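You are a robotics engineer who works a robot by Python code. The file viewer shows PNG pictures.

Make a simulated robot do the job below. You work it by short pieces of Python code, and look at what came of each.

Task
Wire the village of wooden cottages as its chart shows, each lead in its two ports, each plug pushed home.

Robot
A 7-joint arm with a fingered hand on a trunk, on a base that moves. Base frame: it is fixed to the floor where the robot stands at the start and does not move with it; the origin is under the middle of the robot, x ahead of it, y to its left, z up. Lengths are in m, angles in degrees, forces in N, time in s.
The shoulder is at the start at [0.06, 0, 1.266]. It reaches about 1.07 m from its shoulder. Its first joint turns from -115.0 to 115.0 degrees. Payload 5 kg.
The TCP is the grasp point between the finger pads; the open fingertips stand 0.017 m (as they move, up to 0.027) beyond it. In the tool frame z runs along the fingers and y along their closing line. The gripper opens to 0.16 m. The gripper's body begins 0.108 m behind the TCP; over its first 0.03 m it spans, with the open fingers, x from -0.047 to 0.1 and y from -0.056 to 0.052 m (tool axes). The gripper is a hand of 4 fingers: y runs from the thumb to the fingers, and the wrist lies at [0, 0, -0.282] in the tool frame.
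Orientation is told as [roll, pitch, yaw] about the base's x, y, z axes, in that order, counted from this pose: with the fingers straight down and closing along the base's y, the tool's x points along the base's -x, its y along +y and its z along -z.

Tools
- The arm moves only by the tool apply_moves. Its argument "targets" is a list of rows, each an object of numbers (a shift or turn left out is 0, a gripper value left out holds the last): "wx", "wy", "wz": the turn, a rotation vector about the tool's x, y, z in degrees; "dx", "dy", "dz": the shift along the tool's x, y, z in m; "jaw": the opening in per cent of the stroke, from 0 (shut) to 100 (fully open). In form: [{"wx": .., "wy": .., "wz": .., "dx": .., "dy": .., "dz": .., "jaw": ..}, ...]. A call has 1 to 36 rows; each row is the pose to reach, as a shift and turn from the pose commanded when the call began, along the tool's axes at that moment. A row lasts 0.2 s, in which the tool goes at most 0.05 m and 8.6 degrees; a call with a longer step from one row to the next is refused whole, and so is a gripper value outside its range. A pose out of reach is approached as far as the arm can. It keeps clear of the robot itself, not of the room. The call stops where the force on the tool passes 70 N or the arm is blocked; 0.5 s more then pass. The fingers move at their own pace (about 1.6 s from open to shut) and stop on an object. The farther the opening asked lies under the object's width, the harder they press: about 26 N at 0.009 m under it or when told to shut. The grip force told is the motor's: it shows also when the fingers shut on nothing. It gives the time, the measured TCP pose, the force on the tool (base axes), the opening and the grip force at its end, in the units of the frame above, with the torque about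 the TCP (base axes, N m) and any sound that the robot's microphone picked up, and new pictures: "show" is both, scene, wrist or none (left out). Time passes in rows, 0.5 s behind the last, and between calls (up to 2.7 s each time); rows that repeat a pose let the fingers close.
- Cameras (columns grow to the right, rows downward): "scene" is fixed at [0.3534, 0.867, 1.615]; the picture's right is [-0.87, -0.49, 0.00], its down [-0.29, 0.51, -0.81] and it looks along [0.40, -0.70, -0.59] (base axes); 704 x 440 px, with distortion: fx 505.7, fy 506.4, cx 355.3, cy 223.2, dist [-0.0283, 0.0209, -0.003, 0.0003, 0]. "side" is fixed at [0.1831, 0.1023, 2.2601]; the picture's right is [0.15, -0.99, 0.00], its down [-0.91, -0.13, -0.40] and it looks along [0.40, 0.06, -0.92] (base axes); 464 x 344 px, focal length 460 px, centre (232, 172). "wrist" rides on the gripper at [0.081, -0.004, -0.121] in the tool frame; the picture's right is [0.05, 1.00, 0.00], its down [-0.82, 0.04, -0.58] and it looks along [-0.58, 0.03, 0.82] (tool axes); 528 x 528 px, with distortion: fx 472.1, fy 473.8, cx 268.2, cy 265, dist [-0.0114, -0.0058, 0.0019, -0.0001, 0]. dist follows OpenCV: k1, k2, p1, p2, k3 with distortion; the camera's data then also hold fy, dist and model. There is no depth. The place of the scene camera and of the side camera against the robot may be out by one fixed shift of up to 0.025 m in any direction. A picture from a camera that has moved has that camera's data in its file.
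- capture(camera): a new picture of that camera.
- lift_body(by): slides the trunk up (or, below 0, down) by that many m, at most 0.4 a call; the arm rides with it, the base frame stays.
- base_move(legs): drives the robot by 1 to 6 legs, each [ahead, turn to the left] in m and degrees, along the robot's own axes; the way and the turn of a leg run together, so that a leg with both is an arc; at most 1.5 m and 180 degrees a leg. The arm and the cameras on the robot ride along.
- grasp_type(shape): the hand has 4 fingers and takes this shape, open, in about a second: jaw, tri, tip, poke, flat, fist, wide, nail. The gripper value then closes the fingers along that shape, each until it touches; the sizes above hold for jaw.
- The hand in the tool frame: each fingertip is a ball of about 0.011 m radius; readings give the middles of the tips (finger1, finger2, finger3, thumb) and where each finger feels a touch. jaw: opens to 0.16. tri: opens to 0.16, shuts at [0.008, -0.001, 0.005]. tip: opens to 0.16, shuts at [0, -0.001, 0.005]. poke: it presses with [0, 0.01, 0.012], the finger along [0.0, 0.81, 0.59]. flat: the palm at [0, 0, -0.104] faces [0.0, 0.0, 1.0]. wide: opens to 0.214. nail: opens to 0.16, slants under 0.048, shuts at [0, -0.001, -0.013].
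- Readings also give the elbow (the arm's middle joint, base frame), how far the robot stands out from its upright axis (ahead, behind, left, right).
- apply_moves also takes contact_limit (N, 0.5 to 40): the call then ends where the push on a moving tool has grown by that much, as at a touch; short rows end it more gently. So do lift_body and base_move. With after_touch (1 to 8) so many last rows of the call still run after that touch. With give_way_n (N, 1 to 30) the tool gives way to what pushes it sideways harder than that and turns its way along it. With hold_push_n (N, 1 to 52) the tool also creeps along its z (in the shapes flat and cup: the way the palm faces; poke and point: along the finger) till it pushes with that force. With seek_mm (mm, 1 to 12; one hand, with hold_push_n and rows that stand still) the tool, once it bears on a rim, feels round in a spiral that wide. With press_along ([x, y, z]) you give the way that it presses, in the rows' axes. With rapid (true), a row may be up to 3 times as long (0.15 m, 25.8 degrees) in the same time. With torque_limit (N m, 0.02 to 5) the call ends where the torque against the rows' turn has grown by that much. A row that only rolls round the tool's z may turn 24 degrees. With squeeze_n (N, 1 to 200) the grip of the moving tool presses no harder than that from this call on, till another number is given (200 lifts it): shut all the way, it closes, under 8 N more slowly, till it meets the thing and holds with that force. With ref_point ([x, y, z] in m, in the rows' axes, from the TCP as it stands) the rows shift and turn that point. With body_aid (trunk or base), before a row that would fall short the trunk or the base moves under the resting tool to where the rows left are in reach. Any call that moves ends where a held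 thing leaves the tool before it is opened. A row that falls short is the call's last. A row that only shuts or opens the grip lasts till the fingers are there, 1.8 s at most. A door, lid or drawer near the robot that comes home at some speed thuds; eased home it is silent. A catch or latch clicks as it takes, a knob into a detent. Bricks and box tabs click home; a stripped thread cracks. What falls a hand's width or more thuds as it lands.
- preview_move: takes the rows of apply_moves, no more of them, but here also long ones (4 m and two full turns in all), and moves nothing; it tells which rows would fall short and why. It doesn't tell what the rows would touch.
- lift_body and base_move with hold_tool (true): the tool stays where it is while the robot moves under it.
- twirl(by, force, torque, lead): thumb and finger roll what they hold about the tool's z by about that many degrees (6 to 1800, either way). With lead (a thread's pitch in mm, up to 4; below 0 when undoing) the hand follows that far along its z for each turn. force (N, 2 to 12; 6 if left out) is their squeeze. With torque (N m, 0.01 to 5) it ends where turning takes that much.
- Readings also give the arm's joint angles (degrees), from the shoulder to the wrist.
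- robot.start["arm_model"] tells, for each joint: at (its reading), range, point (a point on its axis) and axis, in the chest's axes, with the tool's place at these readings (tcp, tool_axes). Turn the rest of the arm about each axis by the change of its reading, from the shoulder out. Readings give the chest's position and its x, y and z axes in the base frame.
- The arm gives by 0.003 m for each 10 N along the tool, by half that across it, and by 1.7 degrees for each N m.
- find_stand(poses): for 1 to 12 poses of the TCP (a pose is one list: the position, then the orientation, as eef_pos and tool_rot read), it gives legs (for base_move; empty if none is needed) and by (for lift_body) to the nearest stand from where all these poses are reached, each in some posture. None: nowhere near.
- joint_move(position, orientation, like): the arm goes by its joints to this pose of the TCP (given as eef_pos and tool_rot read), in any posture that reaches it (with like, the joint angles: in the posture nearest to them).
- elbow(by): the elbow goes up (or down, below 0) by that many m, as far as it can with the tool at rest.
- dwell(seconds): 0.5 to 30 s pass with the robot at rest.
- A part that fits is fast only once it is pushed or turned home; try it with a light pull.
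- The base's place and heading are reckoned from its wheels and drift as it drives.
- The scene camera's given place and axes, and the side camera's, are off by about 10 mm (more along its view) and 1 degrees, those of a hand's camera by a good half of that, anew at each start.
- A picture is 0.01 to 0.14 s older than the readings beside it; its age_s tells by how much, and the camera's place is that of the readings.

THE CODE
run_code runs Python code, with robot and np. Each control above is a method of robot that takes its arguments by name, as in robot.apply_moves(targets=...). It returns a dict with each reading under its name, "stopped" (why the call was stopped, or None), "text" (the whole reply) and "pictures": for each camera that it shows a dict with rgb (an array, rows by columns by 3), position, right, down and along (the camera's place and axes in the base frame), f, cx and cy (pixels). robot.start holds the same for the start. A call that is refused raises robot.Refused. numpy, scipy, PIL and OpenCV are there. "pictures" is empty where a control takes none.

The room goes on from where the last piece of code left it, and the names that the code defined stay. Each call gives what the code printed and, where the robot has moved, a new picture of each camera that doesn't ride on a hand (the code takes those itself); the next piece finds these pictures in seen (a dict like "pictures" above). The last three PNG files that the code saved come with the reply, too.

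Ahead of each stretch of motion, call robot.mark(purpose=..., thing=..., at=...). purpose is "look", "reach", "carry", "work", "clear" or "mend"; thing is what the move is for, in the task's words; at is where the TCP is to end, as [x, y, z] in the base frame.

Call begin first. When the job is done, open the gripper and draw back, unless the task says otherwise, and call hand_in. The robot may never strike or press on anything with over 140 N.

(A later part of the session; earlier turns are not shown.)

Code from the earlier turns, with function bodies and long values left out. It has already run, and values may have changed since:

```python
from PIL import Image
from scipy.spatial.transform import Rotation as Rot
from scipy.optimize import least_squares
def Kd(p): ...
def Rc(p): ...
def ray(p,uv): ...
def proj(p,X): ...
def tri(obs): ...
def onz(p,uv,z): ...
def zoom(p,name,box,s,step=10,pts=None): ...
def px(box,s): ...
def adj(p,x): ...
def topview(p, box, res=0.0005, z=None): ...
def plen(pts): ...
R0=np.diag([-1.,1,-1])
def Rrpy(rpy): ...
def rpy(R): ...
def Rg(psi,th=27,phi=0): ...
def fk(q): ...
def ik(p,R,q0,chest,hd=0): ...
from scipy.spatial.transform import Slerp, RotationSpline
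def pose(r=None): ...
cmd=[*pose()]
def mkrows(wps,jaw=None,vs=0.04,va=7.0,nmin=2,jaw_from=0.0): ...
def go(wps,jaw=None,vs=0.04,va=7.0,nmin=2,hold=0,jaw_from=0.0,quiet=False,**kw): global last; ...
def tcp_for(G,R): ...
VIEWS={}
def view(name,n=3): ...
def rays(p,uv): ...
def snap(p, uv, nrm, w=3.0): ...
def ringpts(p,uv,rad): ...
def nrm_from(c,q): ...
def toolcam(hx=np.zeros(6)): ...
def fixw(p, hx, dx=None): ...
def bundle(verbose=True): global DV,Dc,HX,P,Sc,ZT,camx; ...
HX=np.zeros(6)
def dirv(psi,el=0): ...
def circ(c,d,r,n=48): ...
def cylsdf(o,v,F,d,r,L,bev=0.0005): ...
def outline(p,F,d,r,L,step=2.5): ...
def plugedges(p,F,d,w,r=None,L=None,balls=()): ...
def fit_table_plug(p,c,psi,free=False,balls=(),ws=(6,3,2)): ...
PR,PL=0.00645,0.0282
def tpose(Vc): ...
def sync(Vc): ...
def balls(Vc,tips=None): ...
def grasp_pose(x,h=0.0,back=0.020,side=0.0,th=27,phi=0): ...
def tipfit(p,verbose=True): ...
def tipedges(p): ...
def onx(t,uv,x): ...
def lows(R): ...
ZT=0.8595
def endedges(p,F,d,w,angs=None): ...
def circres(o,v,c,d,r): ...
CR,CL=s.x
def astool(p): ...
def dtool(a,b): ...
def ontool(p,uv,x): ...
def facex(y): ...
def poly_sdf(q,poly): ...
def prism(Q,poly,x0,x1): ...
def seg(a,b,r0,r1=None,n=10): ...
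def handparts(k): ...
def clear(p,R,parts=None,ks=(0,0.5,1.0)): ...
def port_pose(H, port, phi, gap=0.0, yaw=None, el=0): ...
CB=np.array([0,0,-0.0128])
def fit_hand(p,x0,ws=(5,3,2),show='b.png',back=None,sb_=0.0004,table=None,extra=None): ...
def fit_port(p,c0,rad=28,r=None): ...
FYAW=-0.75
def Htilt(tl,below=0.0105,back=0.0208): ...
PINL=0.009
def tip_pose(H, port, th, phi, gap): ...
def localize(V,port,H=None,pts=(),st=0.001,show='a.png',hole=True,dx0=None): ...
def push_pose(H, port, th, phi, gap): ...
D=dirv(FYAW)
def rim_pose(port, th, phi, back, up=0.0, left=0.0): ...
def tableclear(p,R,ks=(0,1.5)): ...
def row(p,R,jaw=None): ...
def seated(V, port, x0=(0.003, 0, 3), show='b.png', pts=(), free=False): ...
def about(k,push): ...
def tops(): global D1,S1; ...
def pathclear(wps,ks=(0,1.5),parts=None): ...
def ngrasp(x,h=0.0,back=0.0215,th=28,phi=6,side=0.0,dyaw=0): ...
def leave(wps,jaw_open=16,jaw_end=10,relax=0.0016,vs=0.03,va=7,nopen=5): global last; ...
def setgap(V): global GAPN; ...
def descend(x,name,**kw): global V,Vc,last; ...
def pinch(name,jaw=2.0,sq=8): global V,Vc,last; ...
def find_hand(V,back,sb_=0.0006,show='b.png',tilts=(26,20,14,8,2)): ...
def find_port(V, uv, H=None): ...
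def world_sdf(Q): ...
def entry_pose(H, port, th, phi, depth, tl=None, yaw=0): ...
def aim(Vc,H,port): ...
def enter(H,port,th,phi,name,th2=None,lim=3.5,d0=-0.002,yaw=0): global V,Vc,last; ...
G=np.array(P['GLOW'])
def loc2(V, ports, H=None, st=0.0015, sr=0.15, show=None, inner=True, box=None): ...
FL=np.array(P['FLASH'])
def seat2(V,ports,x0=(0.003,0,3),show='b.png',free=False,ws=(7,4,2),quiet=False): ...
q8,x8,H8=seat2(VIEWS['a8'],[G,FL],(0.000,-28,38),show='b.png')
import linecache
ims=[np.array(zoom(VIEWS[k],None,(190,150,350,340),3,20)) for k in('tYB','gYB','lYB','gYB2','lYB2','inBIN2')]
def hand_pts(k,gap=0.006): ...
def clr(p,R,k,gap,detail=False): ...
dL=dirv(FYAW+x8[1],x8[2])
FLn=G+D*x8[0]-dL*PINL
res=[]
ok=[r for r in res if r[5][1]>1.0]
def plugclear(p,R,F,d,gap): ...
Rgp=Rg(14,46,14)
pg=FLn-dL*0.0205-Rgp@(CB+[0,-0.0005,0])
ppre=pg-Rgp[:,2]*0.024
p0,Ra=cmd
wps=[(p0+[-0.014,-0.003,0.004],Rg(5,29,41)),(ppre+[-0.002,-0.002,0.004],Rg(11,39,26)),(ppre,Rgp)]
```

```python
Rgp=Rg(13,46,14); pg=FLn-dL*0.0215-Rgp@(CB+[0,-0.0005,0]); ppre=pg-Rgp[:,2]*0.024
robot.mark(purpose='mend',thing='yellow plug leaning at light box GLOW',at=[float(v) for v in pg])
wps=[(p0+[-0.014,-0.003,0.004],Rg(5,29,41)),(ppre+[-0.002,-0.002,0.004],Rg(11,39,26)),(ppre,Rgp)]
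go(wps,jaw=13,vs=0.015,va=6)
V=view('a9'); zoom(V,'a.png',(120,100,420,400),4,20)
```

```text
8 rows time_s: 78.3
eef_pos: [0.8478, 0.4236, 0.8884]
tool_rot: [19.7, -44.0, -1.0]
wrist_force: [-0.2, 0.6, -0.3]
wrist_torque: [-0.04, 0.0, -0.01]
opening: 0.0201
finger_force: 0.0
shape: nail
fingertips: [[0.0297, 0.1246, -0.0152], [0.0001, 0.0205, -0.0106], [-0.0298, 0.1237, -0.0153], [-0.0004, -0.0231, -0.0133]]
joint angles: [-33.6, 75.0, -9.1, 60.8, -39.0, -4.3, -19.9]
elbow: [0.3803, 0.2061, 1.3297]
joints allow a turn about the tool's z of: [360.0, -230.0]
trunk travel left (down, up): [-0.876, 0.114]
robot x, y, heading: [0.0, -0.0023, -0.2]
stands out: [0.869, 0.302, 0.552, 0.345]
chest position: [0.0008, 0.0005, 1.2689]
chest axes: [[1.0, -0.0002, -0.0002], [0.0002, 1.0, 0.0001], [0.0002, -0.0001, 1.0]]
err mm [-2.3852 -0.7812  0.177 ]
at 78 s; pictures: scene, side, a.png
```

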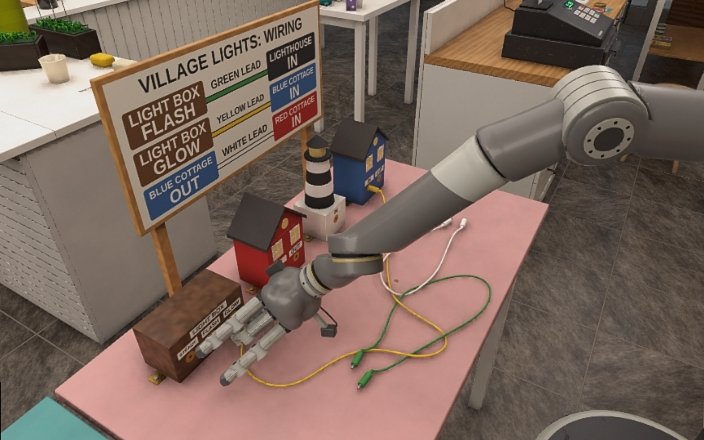

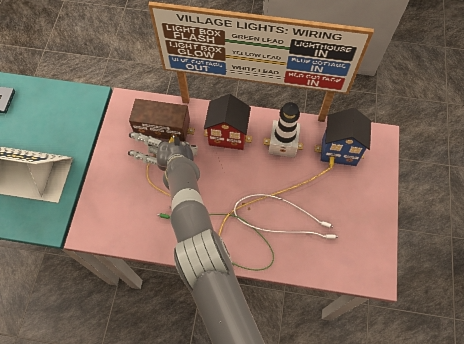

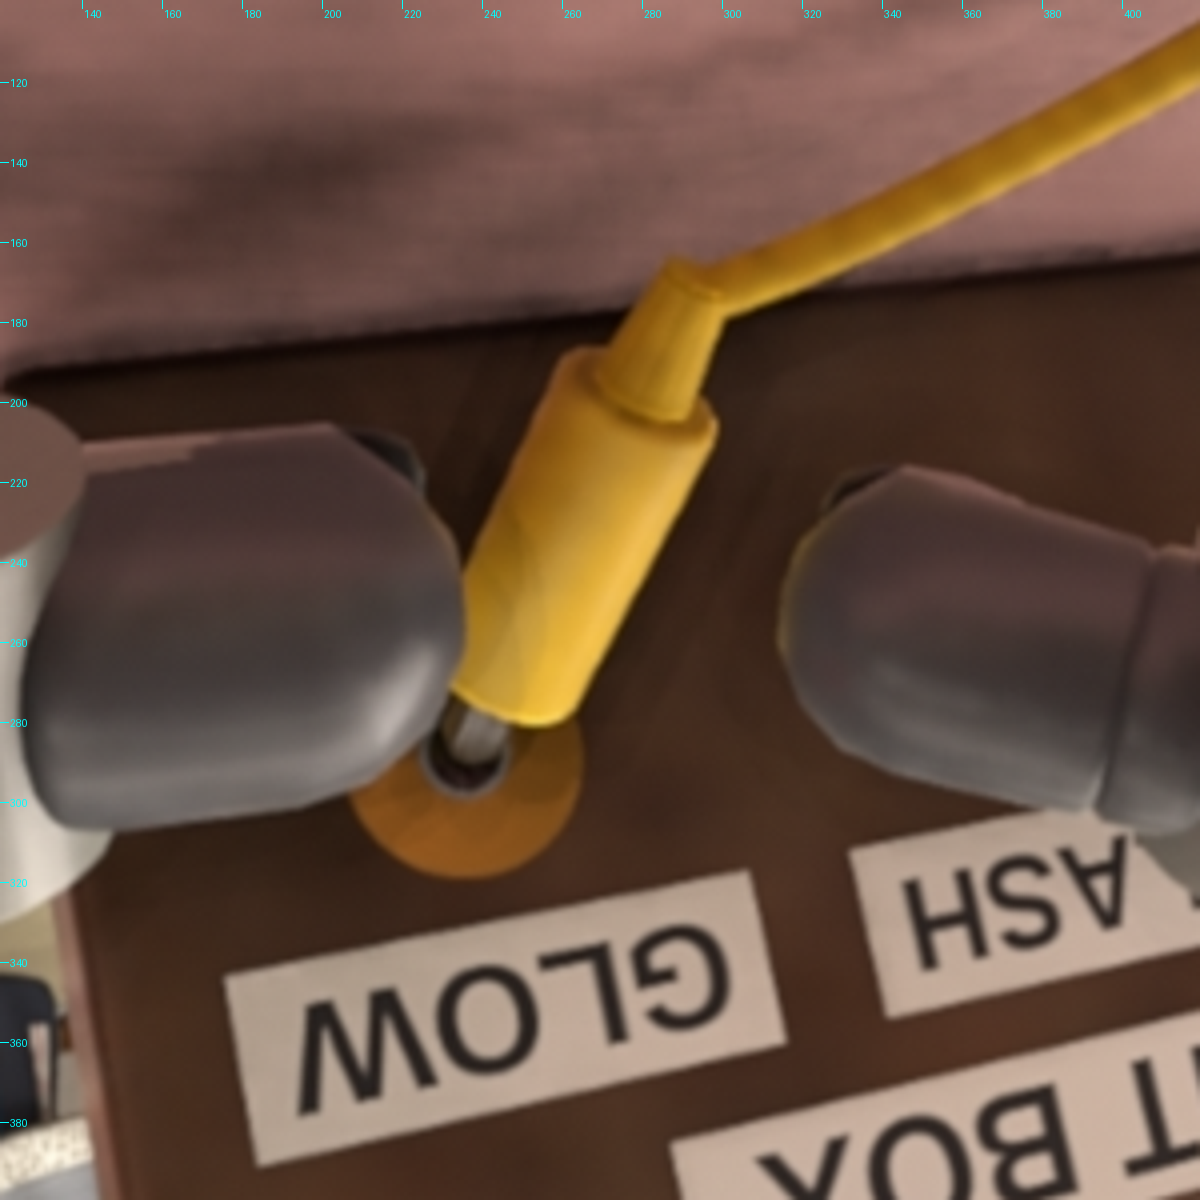

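```python
q9,x9,H9=seat2(V,[G,FL],(0.001,-29,38),show='b.png')
def ballsof(V,q):
    tf=tipfit(V); tf[:,0]=0; p,R=tpose(q)
    return [(p+R@tf[0],0.013),(p+R@tf[1],0.011),(p+R@(tf[0]+[0,-0.012,-0.005]),0.014),(p+R@(tf[1]+[0,0.012,-0.005]),0.012),(p+R@(tf[0]+[0.004,0.006,0.012]),0.003),(p+R@(tf[1]+[0.004,-0.005,0.010]),0.003)]
d=dirv(FYAW+x9[1],x9[2]); x=np.r_[G+D*x9[0]-d*PINL,FYAW+x9[1],x9[2],PR]
vs_=[(q8,ballsof(VIEWS['a8'],q8)),(q9,ballsof(V,q9))]
for w in(4,3,2):
    F,d=x[:3],dirv(x[3],x[4]); E=[rays(q,plugedges(q,F,d,w,x[5],PL,bl)) for q,bl in vs_]
    s=least_squares(lambda x:np.concatenate([cylsdf(o,v,x[:3],dirv(x[3],x[4]),x[5],PL)/0.00015 for o,v in E]),x,loss='soft_l1',x_scale=[1e-3]*3+[2,2,1e-3]); x=s.x
FLn,dL=x[:3],dirv(x[3],x[4]); print(x,'tip-port',(FLn+dL*PINL-G)*1000,np.sqrt(np.mean(s.fun**2)))
tf=tipfit(V); print(tf); GC=np.array([0,(tf[0,1]+0.013+tf[1,1]-0.011)/2,-0.0128])
p,R=tpose(q9); print('pinch now',p+R@GC,'grip point',FLn-dL*0.0215)
pg=FLn-dL*0.021-Rgp@GC; print(pg,clr(pg,Rgp,0,0.019,True),clr(pg,Rgp,1.5,0.008,True),plugclear(pg,Rgp,FLn,dL,0.02))
```

```text
view shift mm [-0.28  1.07 -0.02] [-0. -0.  0.] n [34, 0] rms 0.09
pin in mm -0.59 yaw -20.9 elev 33.2 off [ 0. -0.] n 72 12 rms 0.63 pads at [-36.8   3.9  -2.5] gap 21.4 | in hand tilt 2.5 side -19.3 back 21.7 below 18.4
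[  0.8718   0.4188   0.8946 -22.984   34.4695   0.0066] tip-port [ 0.7627  0.3576 -0.2183] 0.46390441813509
[[-0.0002 -0.0235 -0.0133]
 [-0.0002  0.0219 -0.0106]]
pinch now [0.8412 0.4199 0.8974] grip point [0.8555 0.4258 0.8824]
[0.8644 0.4296 0.874 ] [('th-box', 4.2), ('th-table', 4.6), ('f2-box', 14.9), ('f2-table', 16.1)] [('f3-box', -0.5), ('f1-table', 1.8), ('th-box', 5.2), ('th-table', 5.9)] 2.2
at 78 s; pictures: b.png
```

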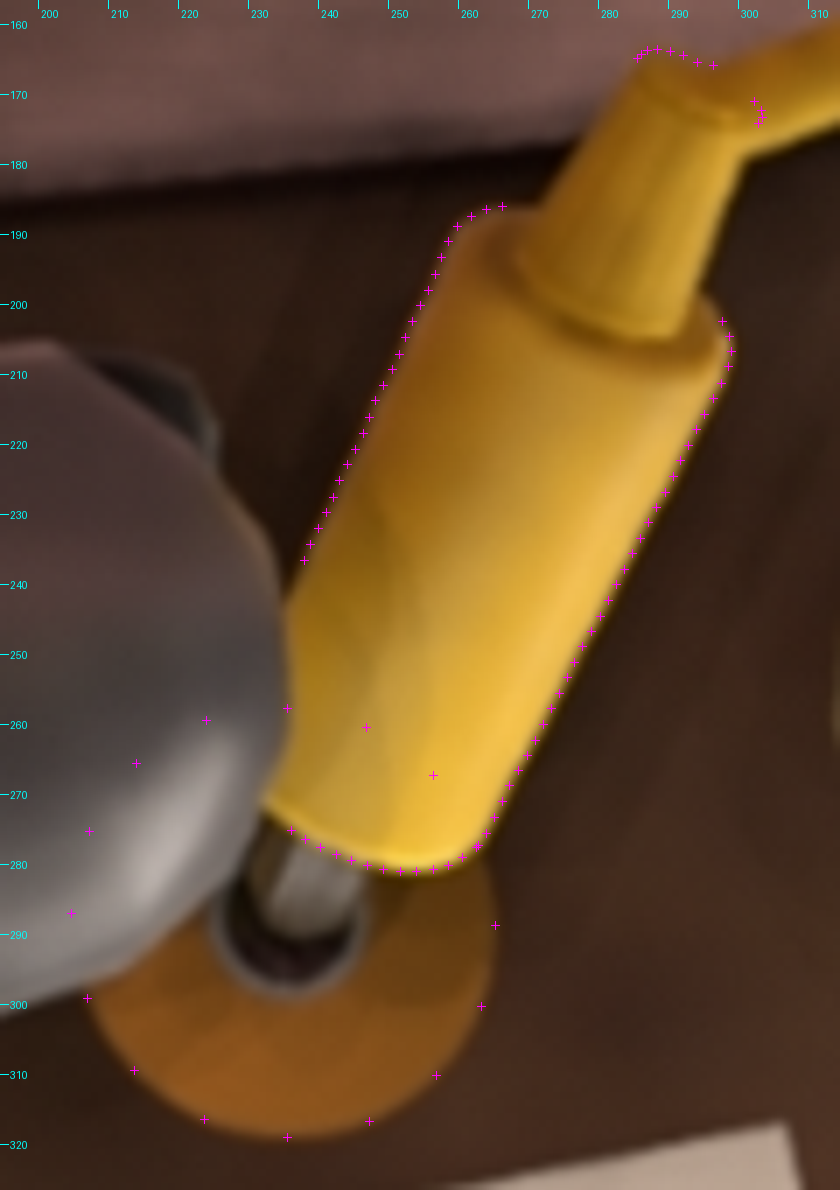

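```python
dL=dirv(-22.3,33.8); FLn=G-dL*PINL+np.array([0.0001,0.0002,-0.0002]); GC[2]=-0.0132
pg=FLn-dL*0.020-Rgp@GC; print(pg,clr(pg,Rgp,0,0.021,True),plugclear(pg,Rgp,FLn,dL,0.0214))
sync(q9)
go([(pg-Rgp[:,2]*0.011,Rgp),(pg,Rgp)],vs=0.006,va=3,contact_limit=2)
V=view('a10'); q10,x10,H10=seat2(V,[G,FL],(0.0,-21.5,33.5),show='b.png'); print(tipfit(V),H10)
```

```text
[0.8645 0.429  0.8746] [('th-box', 3.9), ('th-table', 5.0), ('f2-box', 15.1), ('f2-table', 16.9)] 2.9
4 rows time_s: 79.8
eef_pos: [0.8633, 0.4283, 0.8738]
tool_rot: [19.4, -43.9, -1.0]
wrist_force: [0.7, -0.3, 0.0]
wrist_torque: [0.0, 0.0, 0.0]
opening: 0.0201
finger_force: 0.0
shape: nail
fingertips: [[0.0297, 0.1246, -0.0152], [0.0001, 0.0205, -0.0106], [-0.0307, 0.1235, -0.0135], [-0.0004, -0.0231, -0.0133]]
joint angles: [-30.4, 79.2, -3.7, 53.4, -43.0, 0.4, -23.0]
elbow: [0.3955, 0.1943, 1.3001]
joints allow a turn about the tool's z of: [360.0, -240.0]
trunk travel left (down, up): [-0.876, 0.114]
robot x, y, heading: [0.0, -0.0023, -0.2]
stands out: [0.885, 0.302, 0.557, 0.345]
chest position: [0.0006, 0.0009, 1.2689]
chest axes: [[1.0, 0.0, 0.0], [0.0, 1.0, -0.0002], [0.0, 0.0002, 1.0]]
err mm [-1.2159 -0.7408 -0.822 ]
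view shift mm [-0.42  0.65  0.04] [ 0.07 -0.   -0.03] n [53, 18] rms 0.14
pin in mm -0.18 yaw -21.6 elev 33.7 off [ 0. -0.] n 88 11 rms 0.63 pads at [-21.1   8.1 -17.6] gap 18.5 | in hand tilt 1.9 side -19.5 back 19.9 below -1.7
[[-0.0005 -0.0235 -0.0133]
 [ 0.005   0.019  -0.0106]] [ -0.0188  -0.0065  -0.0139   1.8773 -19.4835]
at 80 s; pictures: scene, side, b.png
```

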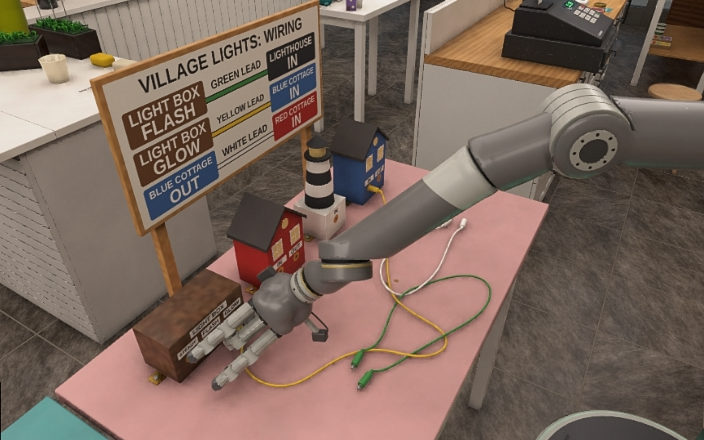

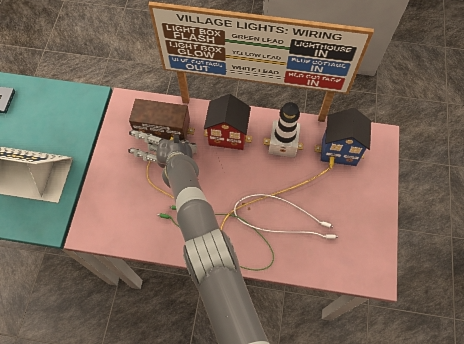

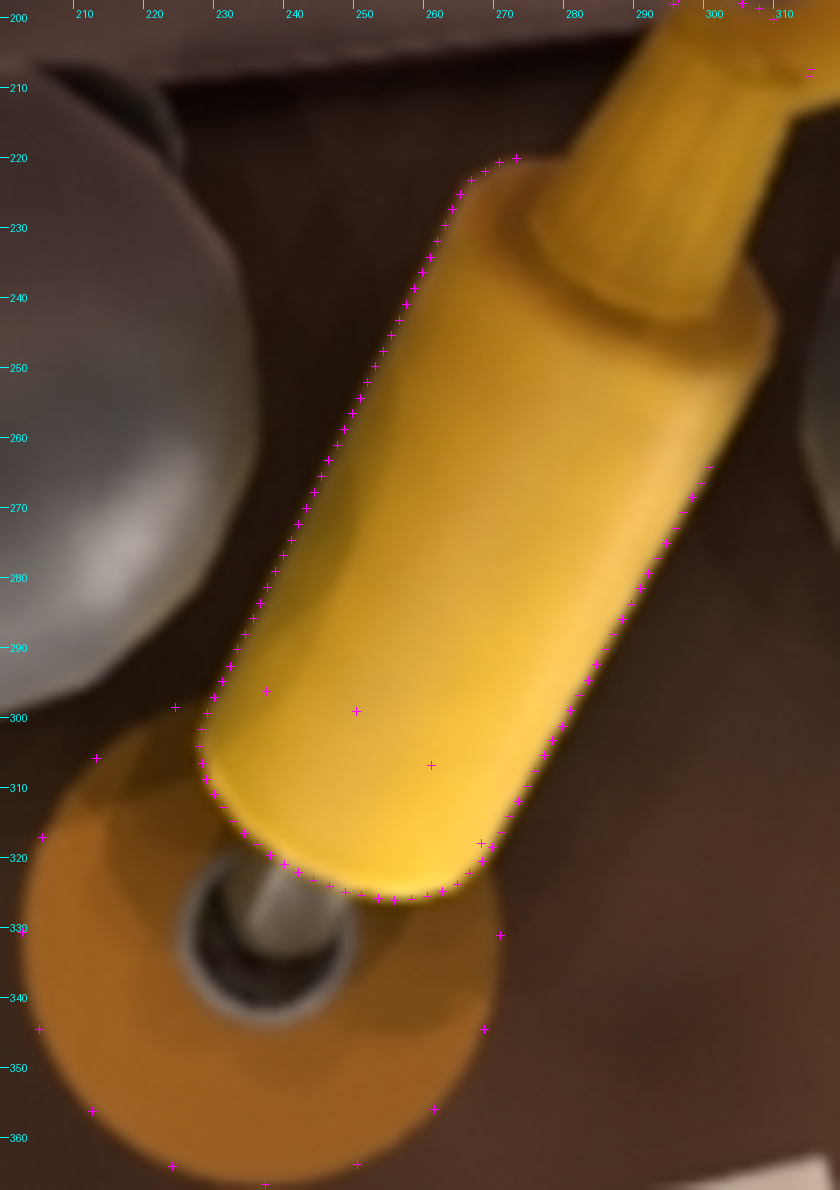

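```python
sync(q10)
last=robot.apply_moves(targets=[dict(jaw=0)],squeeze_n=9); print(last['text'])
V=view('a11'); zoom(V,'a.png',(180,170,360,380),5,20); print(tipfit(V))
```

```text
time_s: 81.1
eef_pos: [0.8635, 0.4282, 0.8739]
tool_rot: [19.5, -44.0, -1.1]
wrist_force: [0.2, -1.3, -0.2]
mean force: [-0.1, -0.21, 0.2]
wrist_torque: [0.07, 0.0, -0.03]
opening: 0.0107
finger_force: 8.5
shape: nail
fingertips: [[0.0299, 0.1125, -0.0046], [0.0004, 0.0144, -0.0131], [-0.0297, 0.1129, -0.0041], [-0.0001, -0.0186, -0.015]]
touch: [-, [0.0019, 0.0055, -0.0131], -, [-0.0031, -0.009, -0.0144]]
joint angles: [-30.4, 79.1, -3.8, 53.4, -42.9, 0.3, -23.0]
elbow: [0.397, 0.1945, 1.301]
joints allow a turn about the tool's z of: [360.0, -240.0]
trunk travel left (down, up): [-0.876, 0.114]
robot x, y, heading: [0.0, -0.0023, -0.2]
stands out: [0.884, 0.302, 0.548, 0.345]
chest position: [0.0007, 0.0008, 1.2689]
chest axes: [[1.0, -0.0001, -0.0001], [0.0001, 1.0, -0.0002], [0.0001, 0.0002, 1.0]]
[[ 0.0059 -0.0184 -0.015 ]
 [-0.0026  0.0166 -0.0131]]
at 81 s; pictures: scene, side, a.png
```

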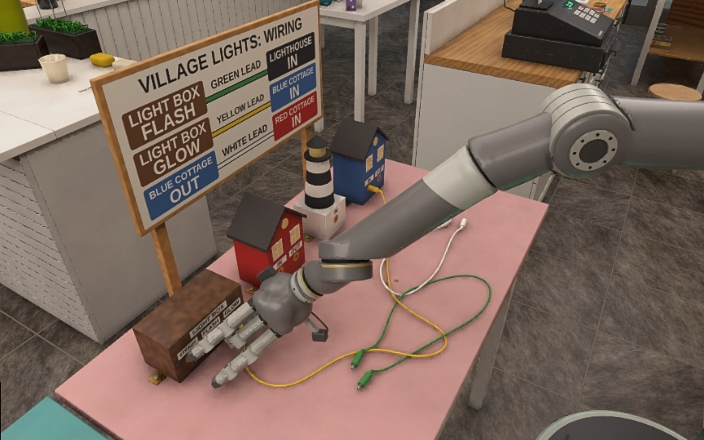

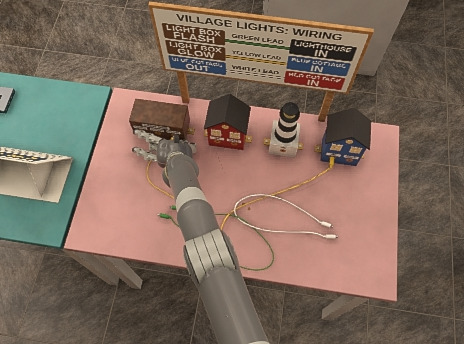

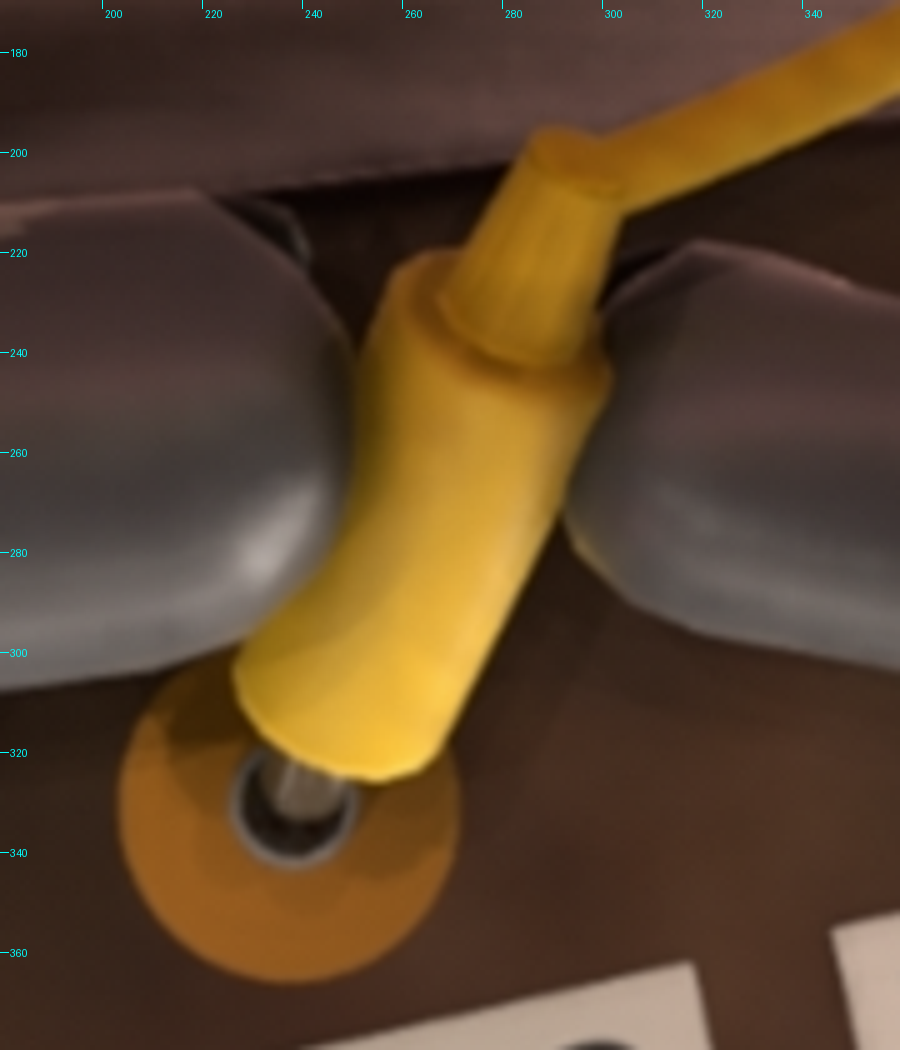

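```python
_tipfit=tipfit
def tipfit(p,verbose=True):
    t=_tipfit(p)
    if 'tips' in p:
        for j,i in enumerate((3,1)):
            if abs(t[j,0])>0.002: t[j]=p['tips'][i]+[0,(-0.0004,0.0013)[j],0]
    return t
q11,x11,H11=seat2(V,[G,FL],(0.0,-18,33.5),show='b.png'); print(H11)
dt=dtool(*H11[3:]); Tt=H11[:3]+dt*PINL; Ct=Tt-dt*(Tt[0]/dt[0]); LL=np.linalg.norm(Tt-Ct); print(Ct,LL)
p,R=tpose(q11); print('tip',p+R@Tt-G)
def hinge(R,d,depth,port=None):
    port=G if port is None else port
    return port+D*depth-d*LL-R@Ct,R
def slerpd(a,b,k): v=a*(1-k)+b*k; return v/np.linalg.norm(v)
Ra=R; R1=Rg(14,25,22); d1=R1@dt; print('slant',np.degrees(np.arccos(d1@D)),d1)
SL=lambda A,B,k:Slerp([0,1],Rot.from_matrix([A,B]))(k).as_matrix()
psA=[]
for k in(0.15,0.4,0.65,0.87,1.0):
    Rk=SL(Ra,R1,k); psA.append(hinge(Rk,Rk@dt,x11[0]+k*(0.0012-x11[0])))
psA+=[hinge(R1,d1,0.0022),hinge(R1,slerpd(d1,D,0.15),0.0032)]
R2=Rg(13,29,40); R3=Rg(FYAW,30,43)
psB=[hinge(SL(R1,R2,k),slerpd(d1,D,0.15+0.85*k),0.0032+0.001*k) for k in(0.25,0.5,0.75,1)]
psC=[hinge(SL(R2,R3,k),D,0.0044) for k in(0.35,0.7,1)]+[hinge(R3,D,0.009)]
for p_,R_ in psA+psB+psC: print(p_,clr(p_,R_,1.5,0.011,True)[:3],clr(p_,R_,0.5,0.011))
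```

```text
view shift mm [-0.7   0.52  0.17] [-0. -0.  0.] n [46, 0] rms 0.09
pin in mm -0.11 yaw -17.3 elev 34.1 off [ 0. -0.] n 54 10 rms 0.49 pads at [-21.4   8.4 -17.3] gap 10.7 | in hand tilt 3.5 side -16.3 back 19.8 below -2.1
[ -0.0187  -0.0068  -0.0138   3.4651 -16.2569]
[ 0.     -0.0013 -0.0149] 0.02856300470914907
tip [-0.0001  0.     -0.    ]
slant 15.577681186623325 [ 0.9612 -0.1639  0.2219]
[0.8634 0.429  0.875 ] [('f3-box', -0.1), ('th-box', 4.7), ('f1-table', 5.5)] ('th-box', 4.7)
[0.8611 0.4288 0.8766] [('f3-box', 1.3), ('th-box', 5.0), ('th-table', 8.0)] ('th-box', 5.0)
[0.8589 0.4285 0.8785] [('f3-box', 2.5), ('th-box', 5.1), ('th-table', 9.5)] ('th-box', 5.1)
[0.8572 0.4282 0.8804] [('f3-box', 3.4), ('th-box', 5.1), ('th-table', 10.8)] ('th-box', 5.1)
[0.8563 0.4279 0.8815] [('f3-box', 3.8), ('th-box', 5.1), ('th-table', 11.5)] ('th-box', 5.1)
[0.8573 0.4279 0.8815] [('f3-box', 2.8), ('th-box', 4.1), ('th-table', 11.5)] ('th-box', 4.1)
[0.858  0.4273 0.8824] [('f3-box', 2.1), ('th-box', 3.5), ('th-table', 12.4)] ('th-box', 3.5)
[0.8579 0.4272 0.8844] [('f3-box', 0.7), ('th-box', 4.2), ('palm-redroof', 6.0)] ('th-box', 4.2)
[0.858  0.4271 0.8865] [('f3-box', -0.8), ('palm-redroof', 0.8), ('th-box', 4.8)] ('palm-redroof', 0.8)
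[0.8582 0.427  0.8886] [('f3-box', -2.3), ('palm-redroof', 1.4), ('th-box', 5.2)] ('palm-redroof', 1.4)
[0.8585 0.4267 0.8908] [('f3-box', 0.3), ('palm-redroof', 4.3), ('th-box', 5.5)] ('palm-redroof', 4.3)
[0.8597 0.4264 0.891 ] [('f3-box', -0.9), ('th-table', 4.9), ('th-box', 8.1)] ('th-table', 4.9)
[0.8606 0.426  0.8912] [('f3-box', 0.6), ('th-table', 4.2), ('th-box', 10.0)] ('th-table', 4.2)
[0.8614 0.4256 0.8914] [('f3-box', 1.9), ('th-table', 3.7), ('th-box', 10.9)] ('th-table', 3.7)
[0.866  0.4256 0.8914] [('f3-box', 1.9), ('th-table', 3.7), ('th-box', 6.3)] ('th-table', 3.7)
at 81 s; pictures: b.png
```

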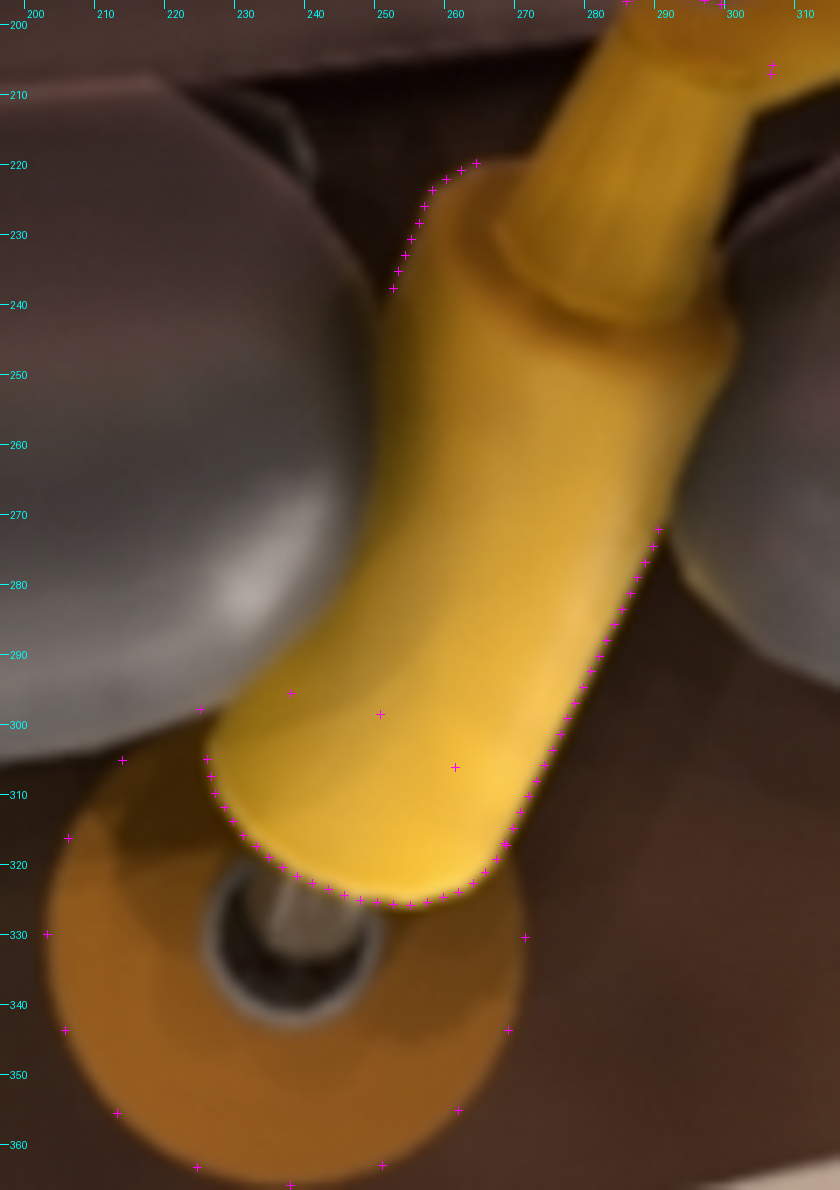

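```python
sync(q11)
robot.mark(purpose='work',thing='yellow plug into light box GLOW',at=[float(v) for v in psC[-1][0]])
last=robot.apply_moves(targets=[row(*q) for q in psA],contact_limit=4.5); print(last['text'])
V=view('a12'); q12,x12,H12=seat2(V,[G,FL],(0.002,-8,11),show='b.png'); seat2(V,[G,FL],tuple(x12[:3]),show=None,free=True)
```

```text
time_s: 83.0
eef_pos: [0.8568, 0.4271, 0.8827]
tool_rot: [24.1, -23.4, 4.3]
wrist_force: [-0.2, 0.6, -0.2]
wrist_torque: [0.01, -0.07, -0.03]
opening: 0.0059
finger_force: 8.8
shape: nail
fingertips: [[0.0294, 0.0948, 0.0036], [-0.0006, 0.0119, -0.0121], [-0.0301, 0.0946, 0.0047], [0.0001, -0.0158, -0.0149]]
touch: [-, [-0.0005, 0.007, -0.0126], -, [-0.0008, -0.0059, -0.0152]]
joint angles: [-15.2, 93.7, 47.8, 21.5, -46.9, 49.1, -90.0]
elbow: [0.4214, 0.129, 1.2169]
joints allow a turn about the tool's z of: [270.0, -80.0]
trunk travel left (down, up): [-0.876, 0.114]
robot x, y, heading: [0.0, -0.0023, -0.2]
stands out: [0.88, 0.302, 0.531, 0.345]
chest position: [0.0006, 0.0009, 1.2689]
chest axes: [[1.0, -0.0001, -0.0001], [0.0001, 1.0, -0.0002], [0.0001, 0.0002, 1.0]]
view shift mm [-0.67 -0.02 -0.47] [-0.   -0.   -0.01] n [43, 0] rms 0.57
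pin in mm -6.77 yaw 2.9 elev -1.3 off [0. 0.] n 23 7 rms 1.11 pads at [-24.    5.6  -7.3] gap 5.4 | in hand tilt 21.9 side -11.7 back 7.9 below -9.4
view shift mm [-0.67 -0.02 -0.47] [-0.   -0.   -0.01] n [43, 0] rms 0.57
pin in mm -19.54 yaw 11.3 elev -5.7 off [-3.37  5.5 ] n 26 11 rms 1.39 pads at [-24.    5.6  -7.3] gap 5.4 | in hand tilt 29.2 side -5.6 back -7.5 below -15.6
at 83 s; pictures: scene, side, b.png
```

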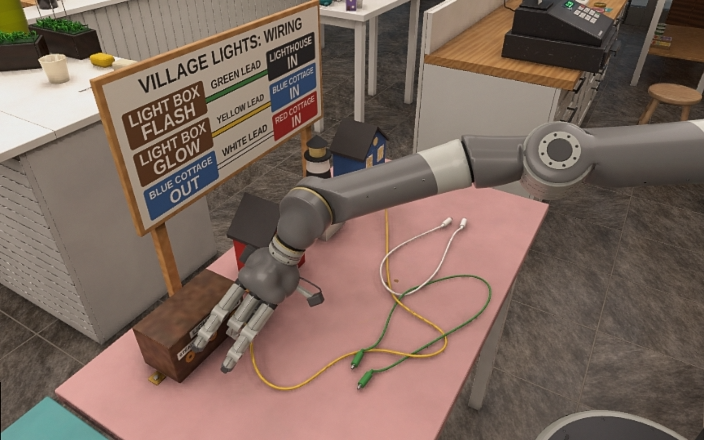

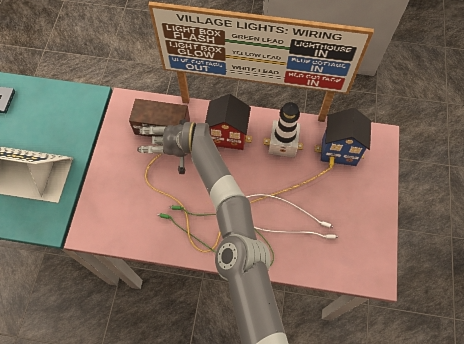

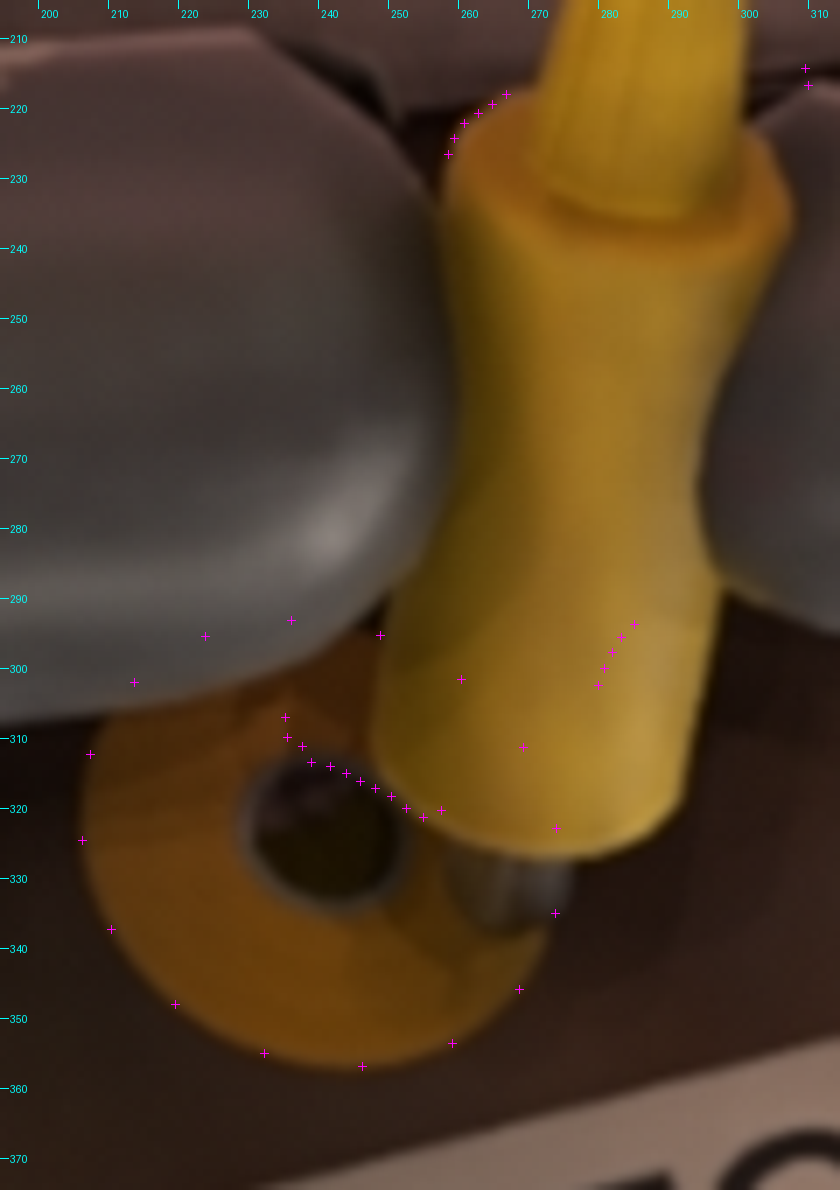

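```python
h0=np.r_[CB+[-0.0198,-0.0003,-0.002],0,-3]
def fit_hand2(p,x0,ws=(5,3,2),show='b.png',back=None,sb_=0.0004,below=None,sw=0.0004):
    t=astool(p); tf=tipfit(p); tf[:,0]=0; bl=[(tf[0],0.013),(tf[1],0.011)]; x=np.array(x0,float)
    for w in ws:
        F,d=x[:3],dtool(*x[3:]); e=plugedges(t,F,d,w,balls=bl+[(tf[0]+[0.003,0.006,0.012],0.003),(tf[1]+[0.003,-0.005,0.010],0.003)]); e2=endedges(t,F,d,w); o,v=rays(t,e); v2=rays(t,e2)[1] if len(e2) else None
        def f(x):
            F,d=x[:3],dtool(*x[3:5]); r=[cylsdf(o,v,F,d,PR+x[5],PL+2*0*x[5])/0.00015,[x[5]/0.00015]*2]
            if v2 is not None: r.append(circres(o,v2,F-d*(PL+CL),d,CR)/0.0002)
            if back is not None: r.append([((F-CB)@d-back)/sb_/3]*9)
            if below is not None: r.append([(np.cross(d,F-CB)[1]-below)/sw/3]*9)
            return np.concatenate(r)
        s=least_squares(f,np.r_[x,0],loss='soft_l1',x_scale=[1e-3]*3+[2,2,1e-4]); x=s.x[:5]
    F,d=x[:3],dtool(*x[3:])
    print('held',x,'dr %.2f'%(s.x[5]*1000),'n',len(e),len(e2),'rms',np.sqrt(np.mean(s.fun**2)).round(2),'back',round((F-CB)@d*1000,1),'below',round(np.cross(d,F-CB)[1]*1000,1))
    if show: zoom(p,show,(215,150,335,345),7,10,np.r_[e,e2.reshape(-1,2),proj(t,circ(F-d*PL,d,PR-0.0005,16)),proj(t,np.array([F+d*PINL,F+d*(PINL-0.0026)]))])
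    return x
H=fit_hand2(V,h0,ws=(8,5,3,2),back=0.0198,sb_=0.001,below=-0.002,sw=0.001)
q12=loc2(V,[G,FL],H,show='a.png'); aim(q12,H,G)
```

```text
held [-0.0189 -0.0004 -0.0144 -0.668  -4.3534] dr 0.10 n 46 9 rms 0.3 back 18.9 below -1.3
view shift mm [-0.62 -0.01 -0.49] [-0.   -0.   -0.01] n [37, 0] rms 0.29
pin tip - port (in, left, up) mm [1.12 6.62 4.92] yaw off 0.4 elev 22.1
at 83 s; pictures: b.png, a.png
```

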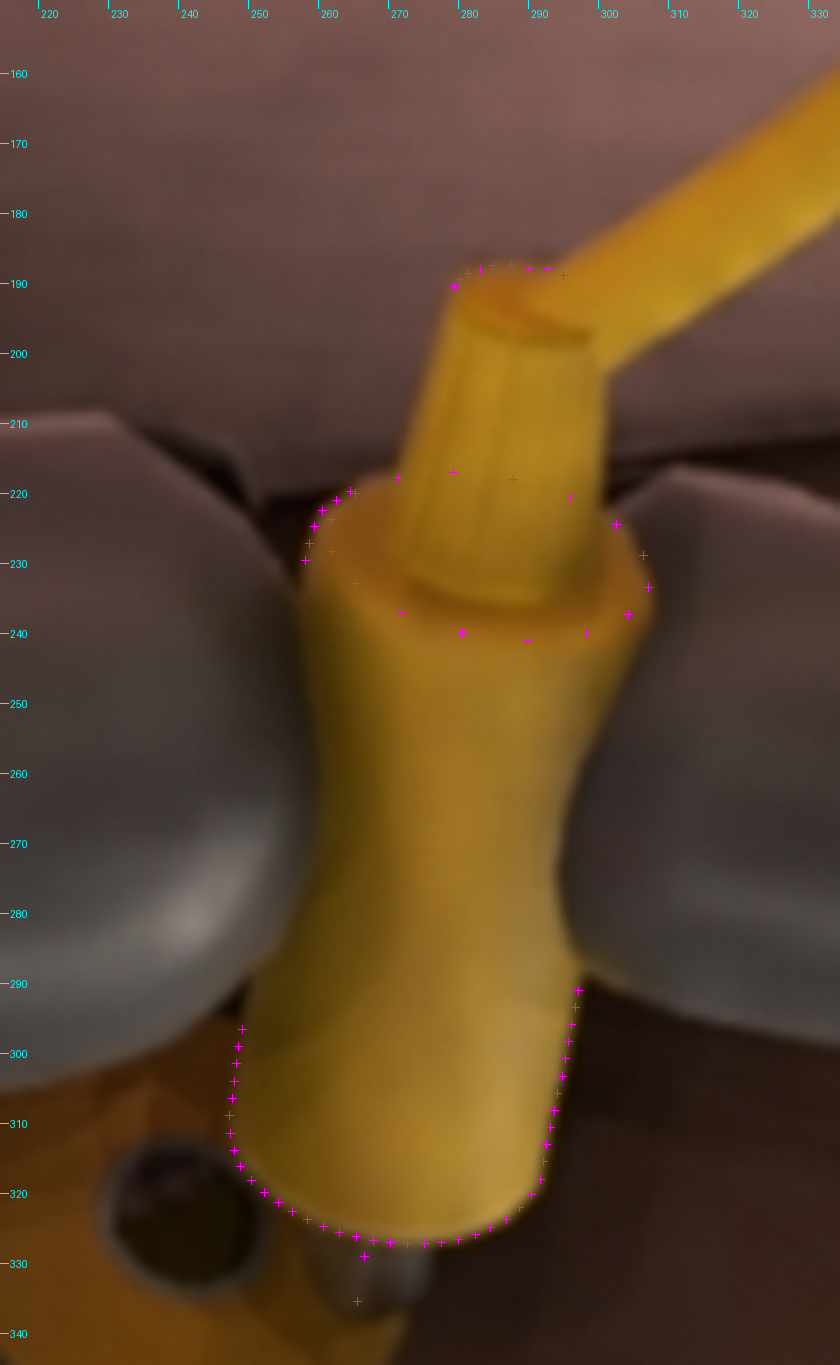

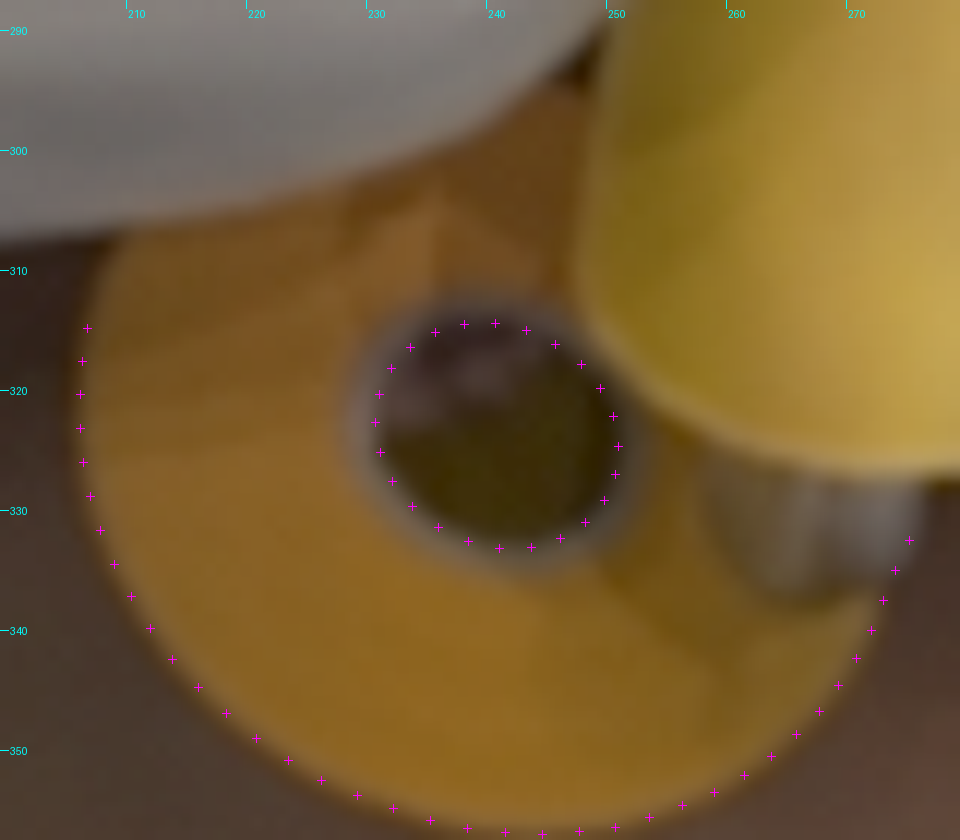

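```python
H=fit_hand2(V,H,ws=(3,2),back=0.0182,sb_=0.0002,show=None); aim(q12,H,G)
RS=0.00265
def sph(H): return H[:3]+dtool(*H[3:])*(PINL-RS)
dt=dtool(*H[3:]); St=sph(H); Ct=St-dt*(St[0]/dt[0]); LS=np.linalg.norm(St-Ct); print(Ct,LS)
def hinge(R,d,depth,port=None):
    # depth: of the pin's tip; the middle of its round end lies on the port's axis
    port=G if port is None else port
    return port+D*(depth-RS)-d*LS-R@Ct,R
sync(q12); p0,Ra=cmd
for th in(20,16,12):
    R1=Rg(14,th,20); d1=R1@dt; print(th,np.degrees(np.arccos(d1@D)).round(1),clr(*hinge(R1,d1,0.0035),1.5,0.0095,True))
for R2,d2 in((Rg(14,24,24),slerpd(d1,D,0.6)),(Rg(14,32,28),D),(Rg(14,34,36),D),(Rg(13,34,44),D),(Rg(7,32,45),D),(Rg(FYAW,31,44),D)):
    print(clr(*hinge(R2,d2,0.0042),1.5,0.0095,True))
```

```text
held [-0.0183 -0.0004 -0.015   0.6165 -4.3314] dr 0.06 n 45 9 rms 0.3 back 18.2 below -2.4
pin tip - port (in, left, up) mm [0.39 6.36 5.01] yaw off 1.0 elev 21.0
[ 0.      0.001  -0.0152] 0.024675667063569648
20 17.0 [('f3-box', 0.7), ('th-box', 1.9), ('th-table', 11.7), ('palm-redroof', 13.2)]
16 13.9 [('f3-box', 1.9), ('th-box', 2.0), ('th-table', 13.5), ('f2-box', 14.9)]
12 11.3 [('th-box', 2.0), ('f3-box', 3.2), ('th-table', 15.2), ('f2-box', 15.4)]
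[('f3-box', -0.3), ('th-box', 2.6), ('palm-redroof', 6.7), ('th-table', 14.1)]
[('f3-box', -1.9), ('th-box', 3.3), ('palm-redroof', 9.4), ('th-table', 12.3)]
[('f3-box', -2.6), ('th-box', 3.8), ('th-table', 6.7), ('palm-redroof', 11.9)]
[('th-table', 1.6), ('f3-box', 3.7), ('th-box', 4.8), ('palm-red', 11.9)]
[('th-table', 1.1), ('f3-box', 3.4), ('th-box', 8.0), ('f2-box', 11.9)]
[('th-table', 1.7), ('f3-box', 1.8), ('th-box', 9.7), ('f2-box', 10.2)]
at 83 s; pictures: none, as the robot has not moved
```

```python
R1=Rg(14.5,15,20); d1=R1@dt; Rm=SL(Ra,R1,0.45)
S0=p0+Ra@St
ps=[(S0-D*0.0022+[0,-0.002,-0.0015]-Rm@St,Rm),hinge(SL(Ra,R1,0.85),SL(Ra,R1,0.85)@dt,-0.002),hinge(R1,d1,-0.001),hinge(R1,d1,0.0005),hinge(R1,d1,0.002),hinge(R1,d1,0.0032),hinge(R1,d1,0.0042)]
last=robot.apply_moves(targets=[row(*q) for q in ps],contact_limit=5); print(last['text'])
V=view('a13'); H13=fit_hand2(V,H,ws=(7,5,3,2),back=0.018,sb_=0.001,below=-0.0024,sw=0.0005); q13=loc2(V,[G,FL],H13,show='a.png'); aim(q13,H13,G)
```

```text
time_s: 84.0
eef_pos: [0.8552, 0.4253, 0.8828]
tool_rot: [23.7, -22.3, 4.9]
wrist_force: [-0.4, 0.7, -0.3]
wrist_torque: [0.01, -0.01, -0.01]
opening: 0.0057
finger_force: 9.2
shape: nail
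fingertips: [[0.0301, 0.0939, 0.0051], [-0.0006, 0.0119, -0.0121], [-0.0301, 0.0946, 0.0047], [0.0001, -0.0158, -0.0149]]
touch: [-, [-0.0001, 0.0081, -0.0126], -, [-0.0015, -0.0056, -0.0145]]
joint angles: [-19.7, 97.5, 47.1, 9.4, -44.7, 56.7, -97.0]
elbow: [0.4099, 0.1551, 1.1909]
out of reach, approached as far as the arm can: row 1 (row 1: the arm is stretched; short by 0.003 m and 4.0 degrees)
joints allow a turn about the tool's z of: [270.0, -80.0]
trunk travel left (down, up): [-0.876, 0.114]
robot x, y, heading: [0.0, -0.0023, -0.2]
stands out: [0.878, 0.302, 0.531, 0.345]
chest position: [0.0005, 0.0011, 1.2693]
chest axes: [[1.0, 0.0, 0.0], [0.0, 1.0, -0.0004], [0.0, 0.0004, 1.0]]
held [-0.0183 -0.0003 -0.0147  1.3404 -4.2437] dr 0.08 n 41 9 rms 0.28 back 18.2 below -2.4
view shift mm [ 0.23  0.69 -0.38] [0. 0. 0.] n [39, 0] rms 0.15
pin tip - port (in, left, up) mm [-1.43  5.6   4.74] yaw off 2.1 elev 19.3
at 84 s; pictures: scene, side, b.png, a.png
```

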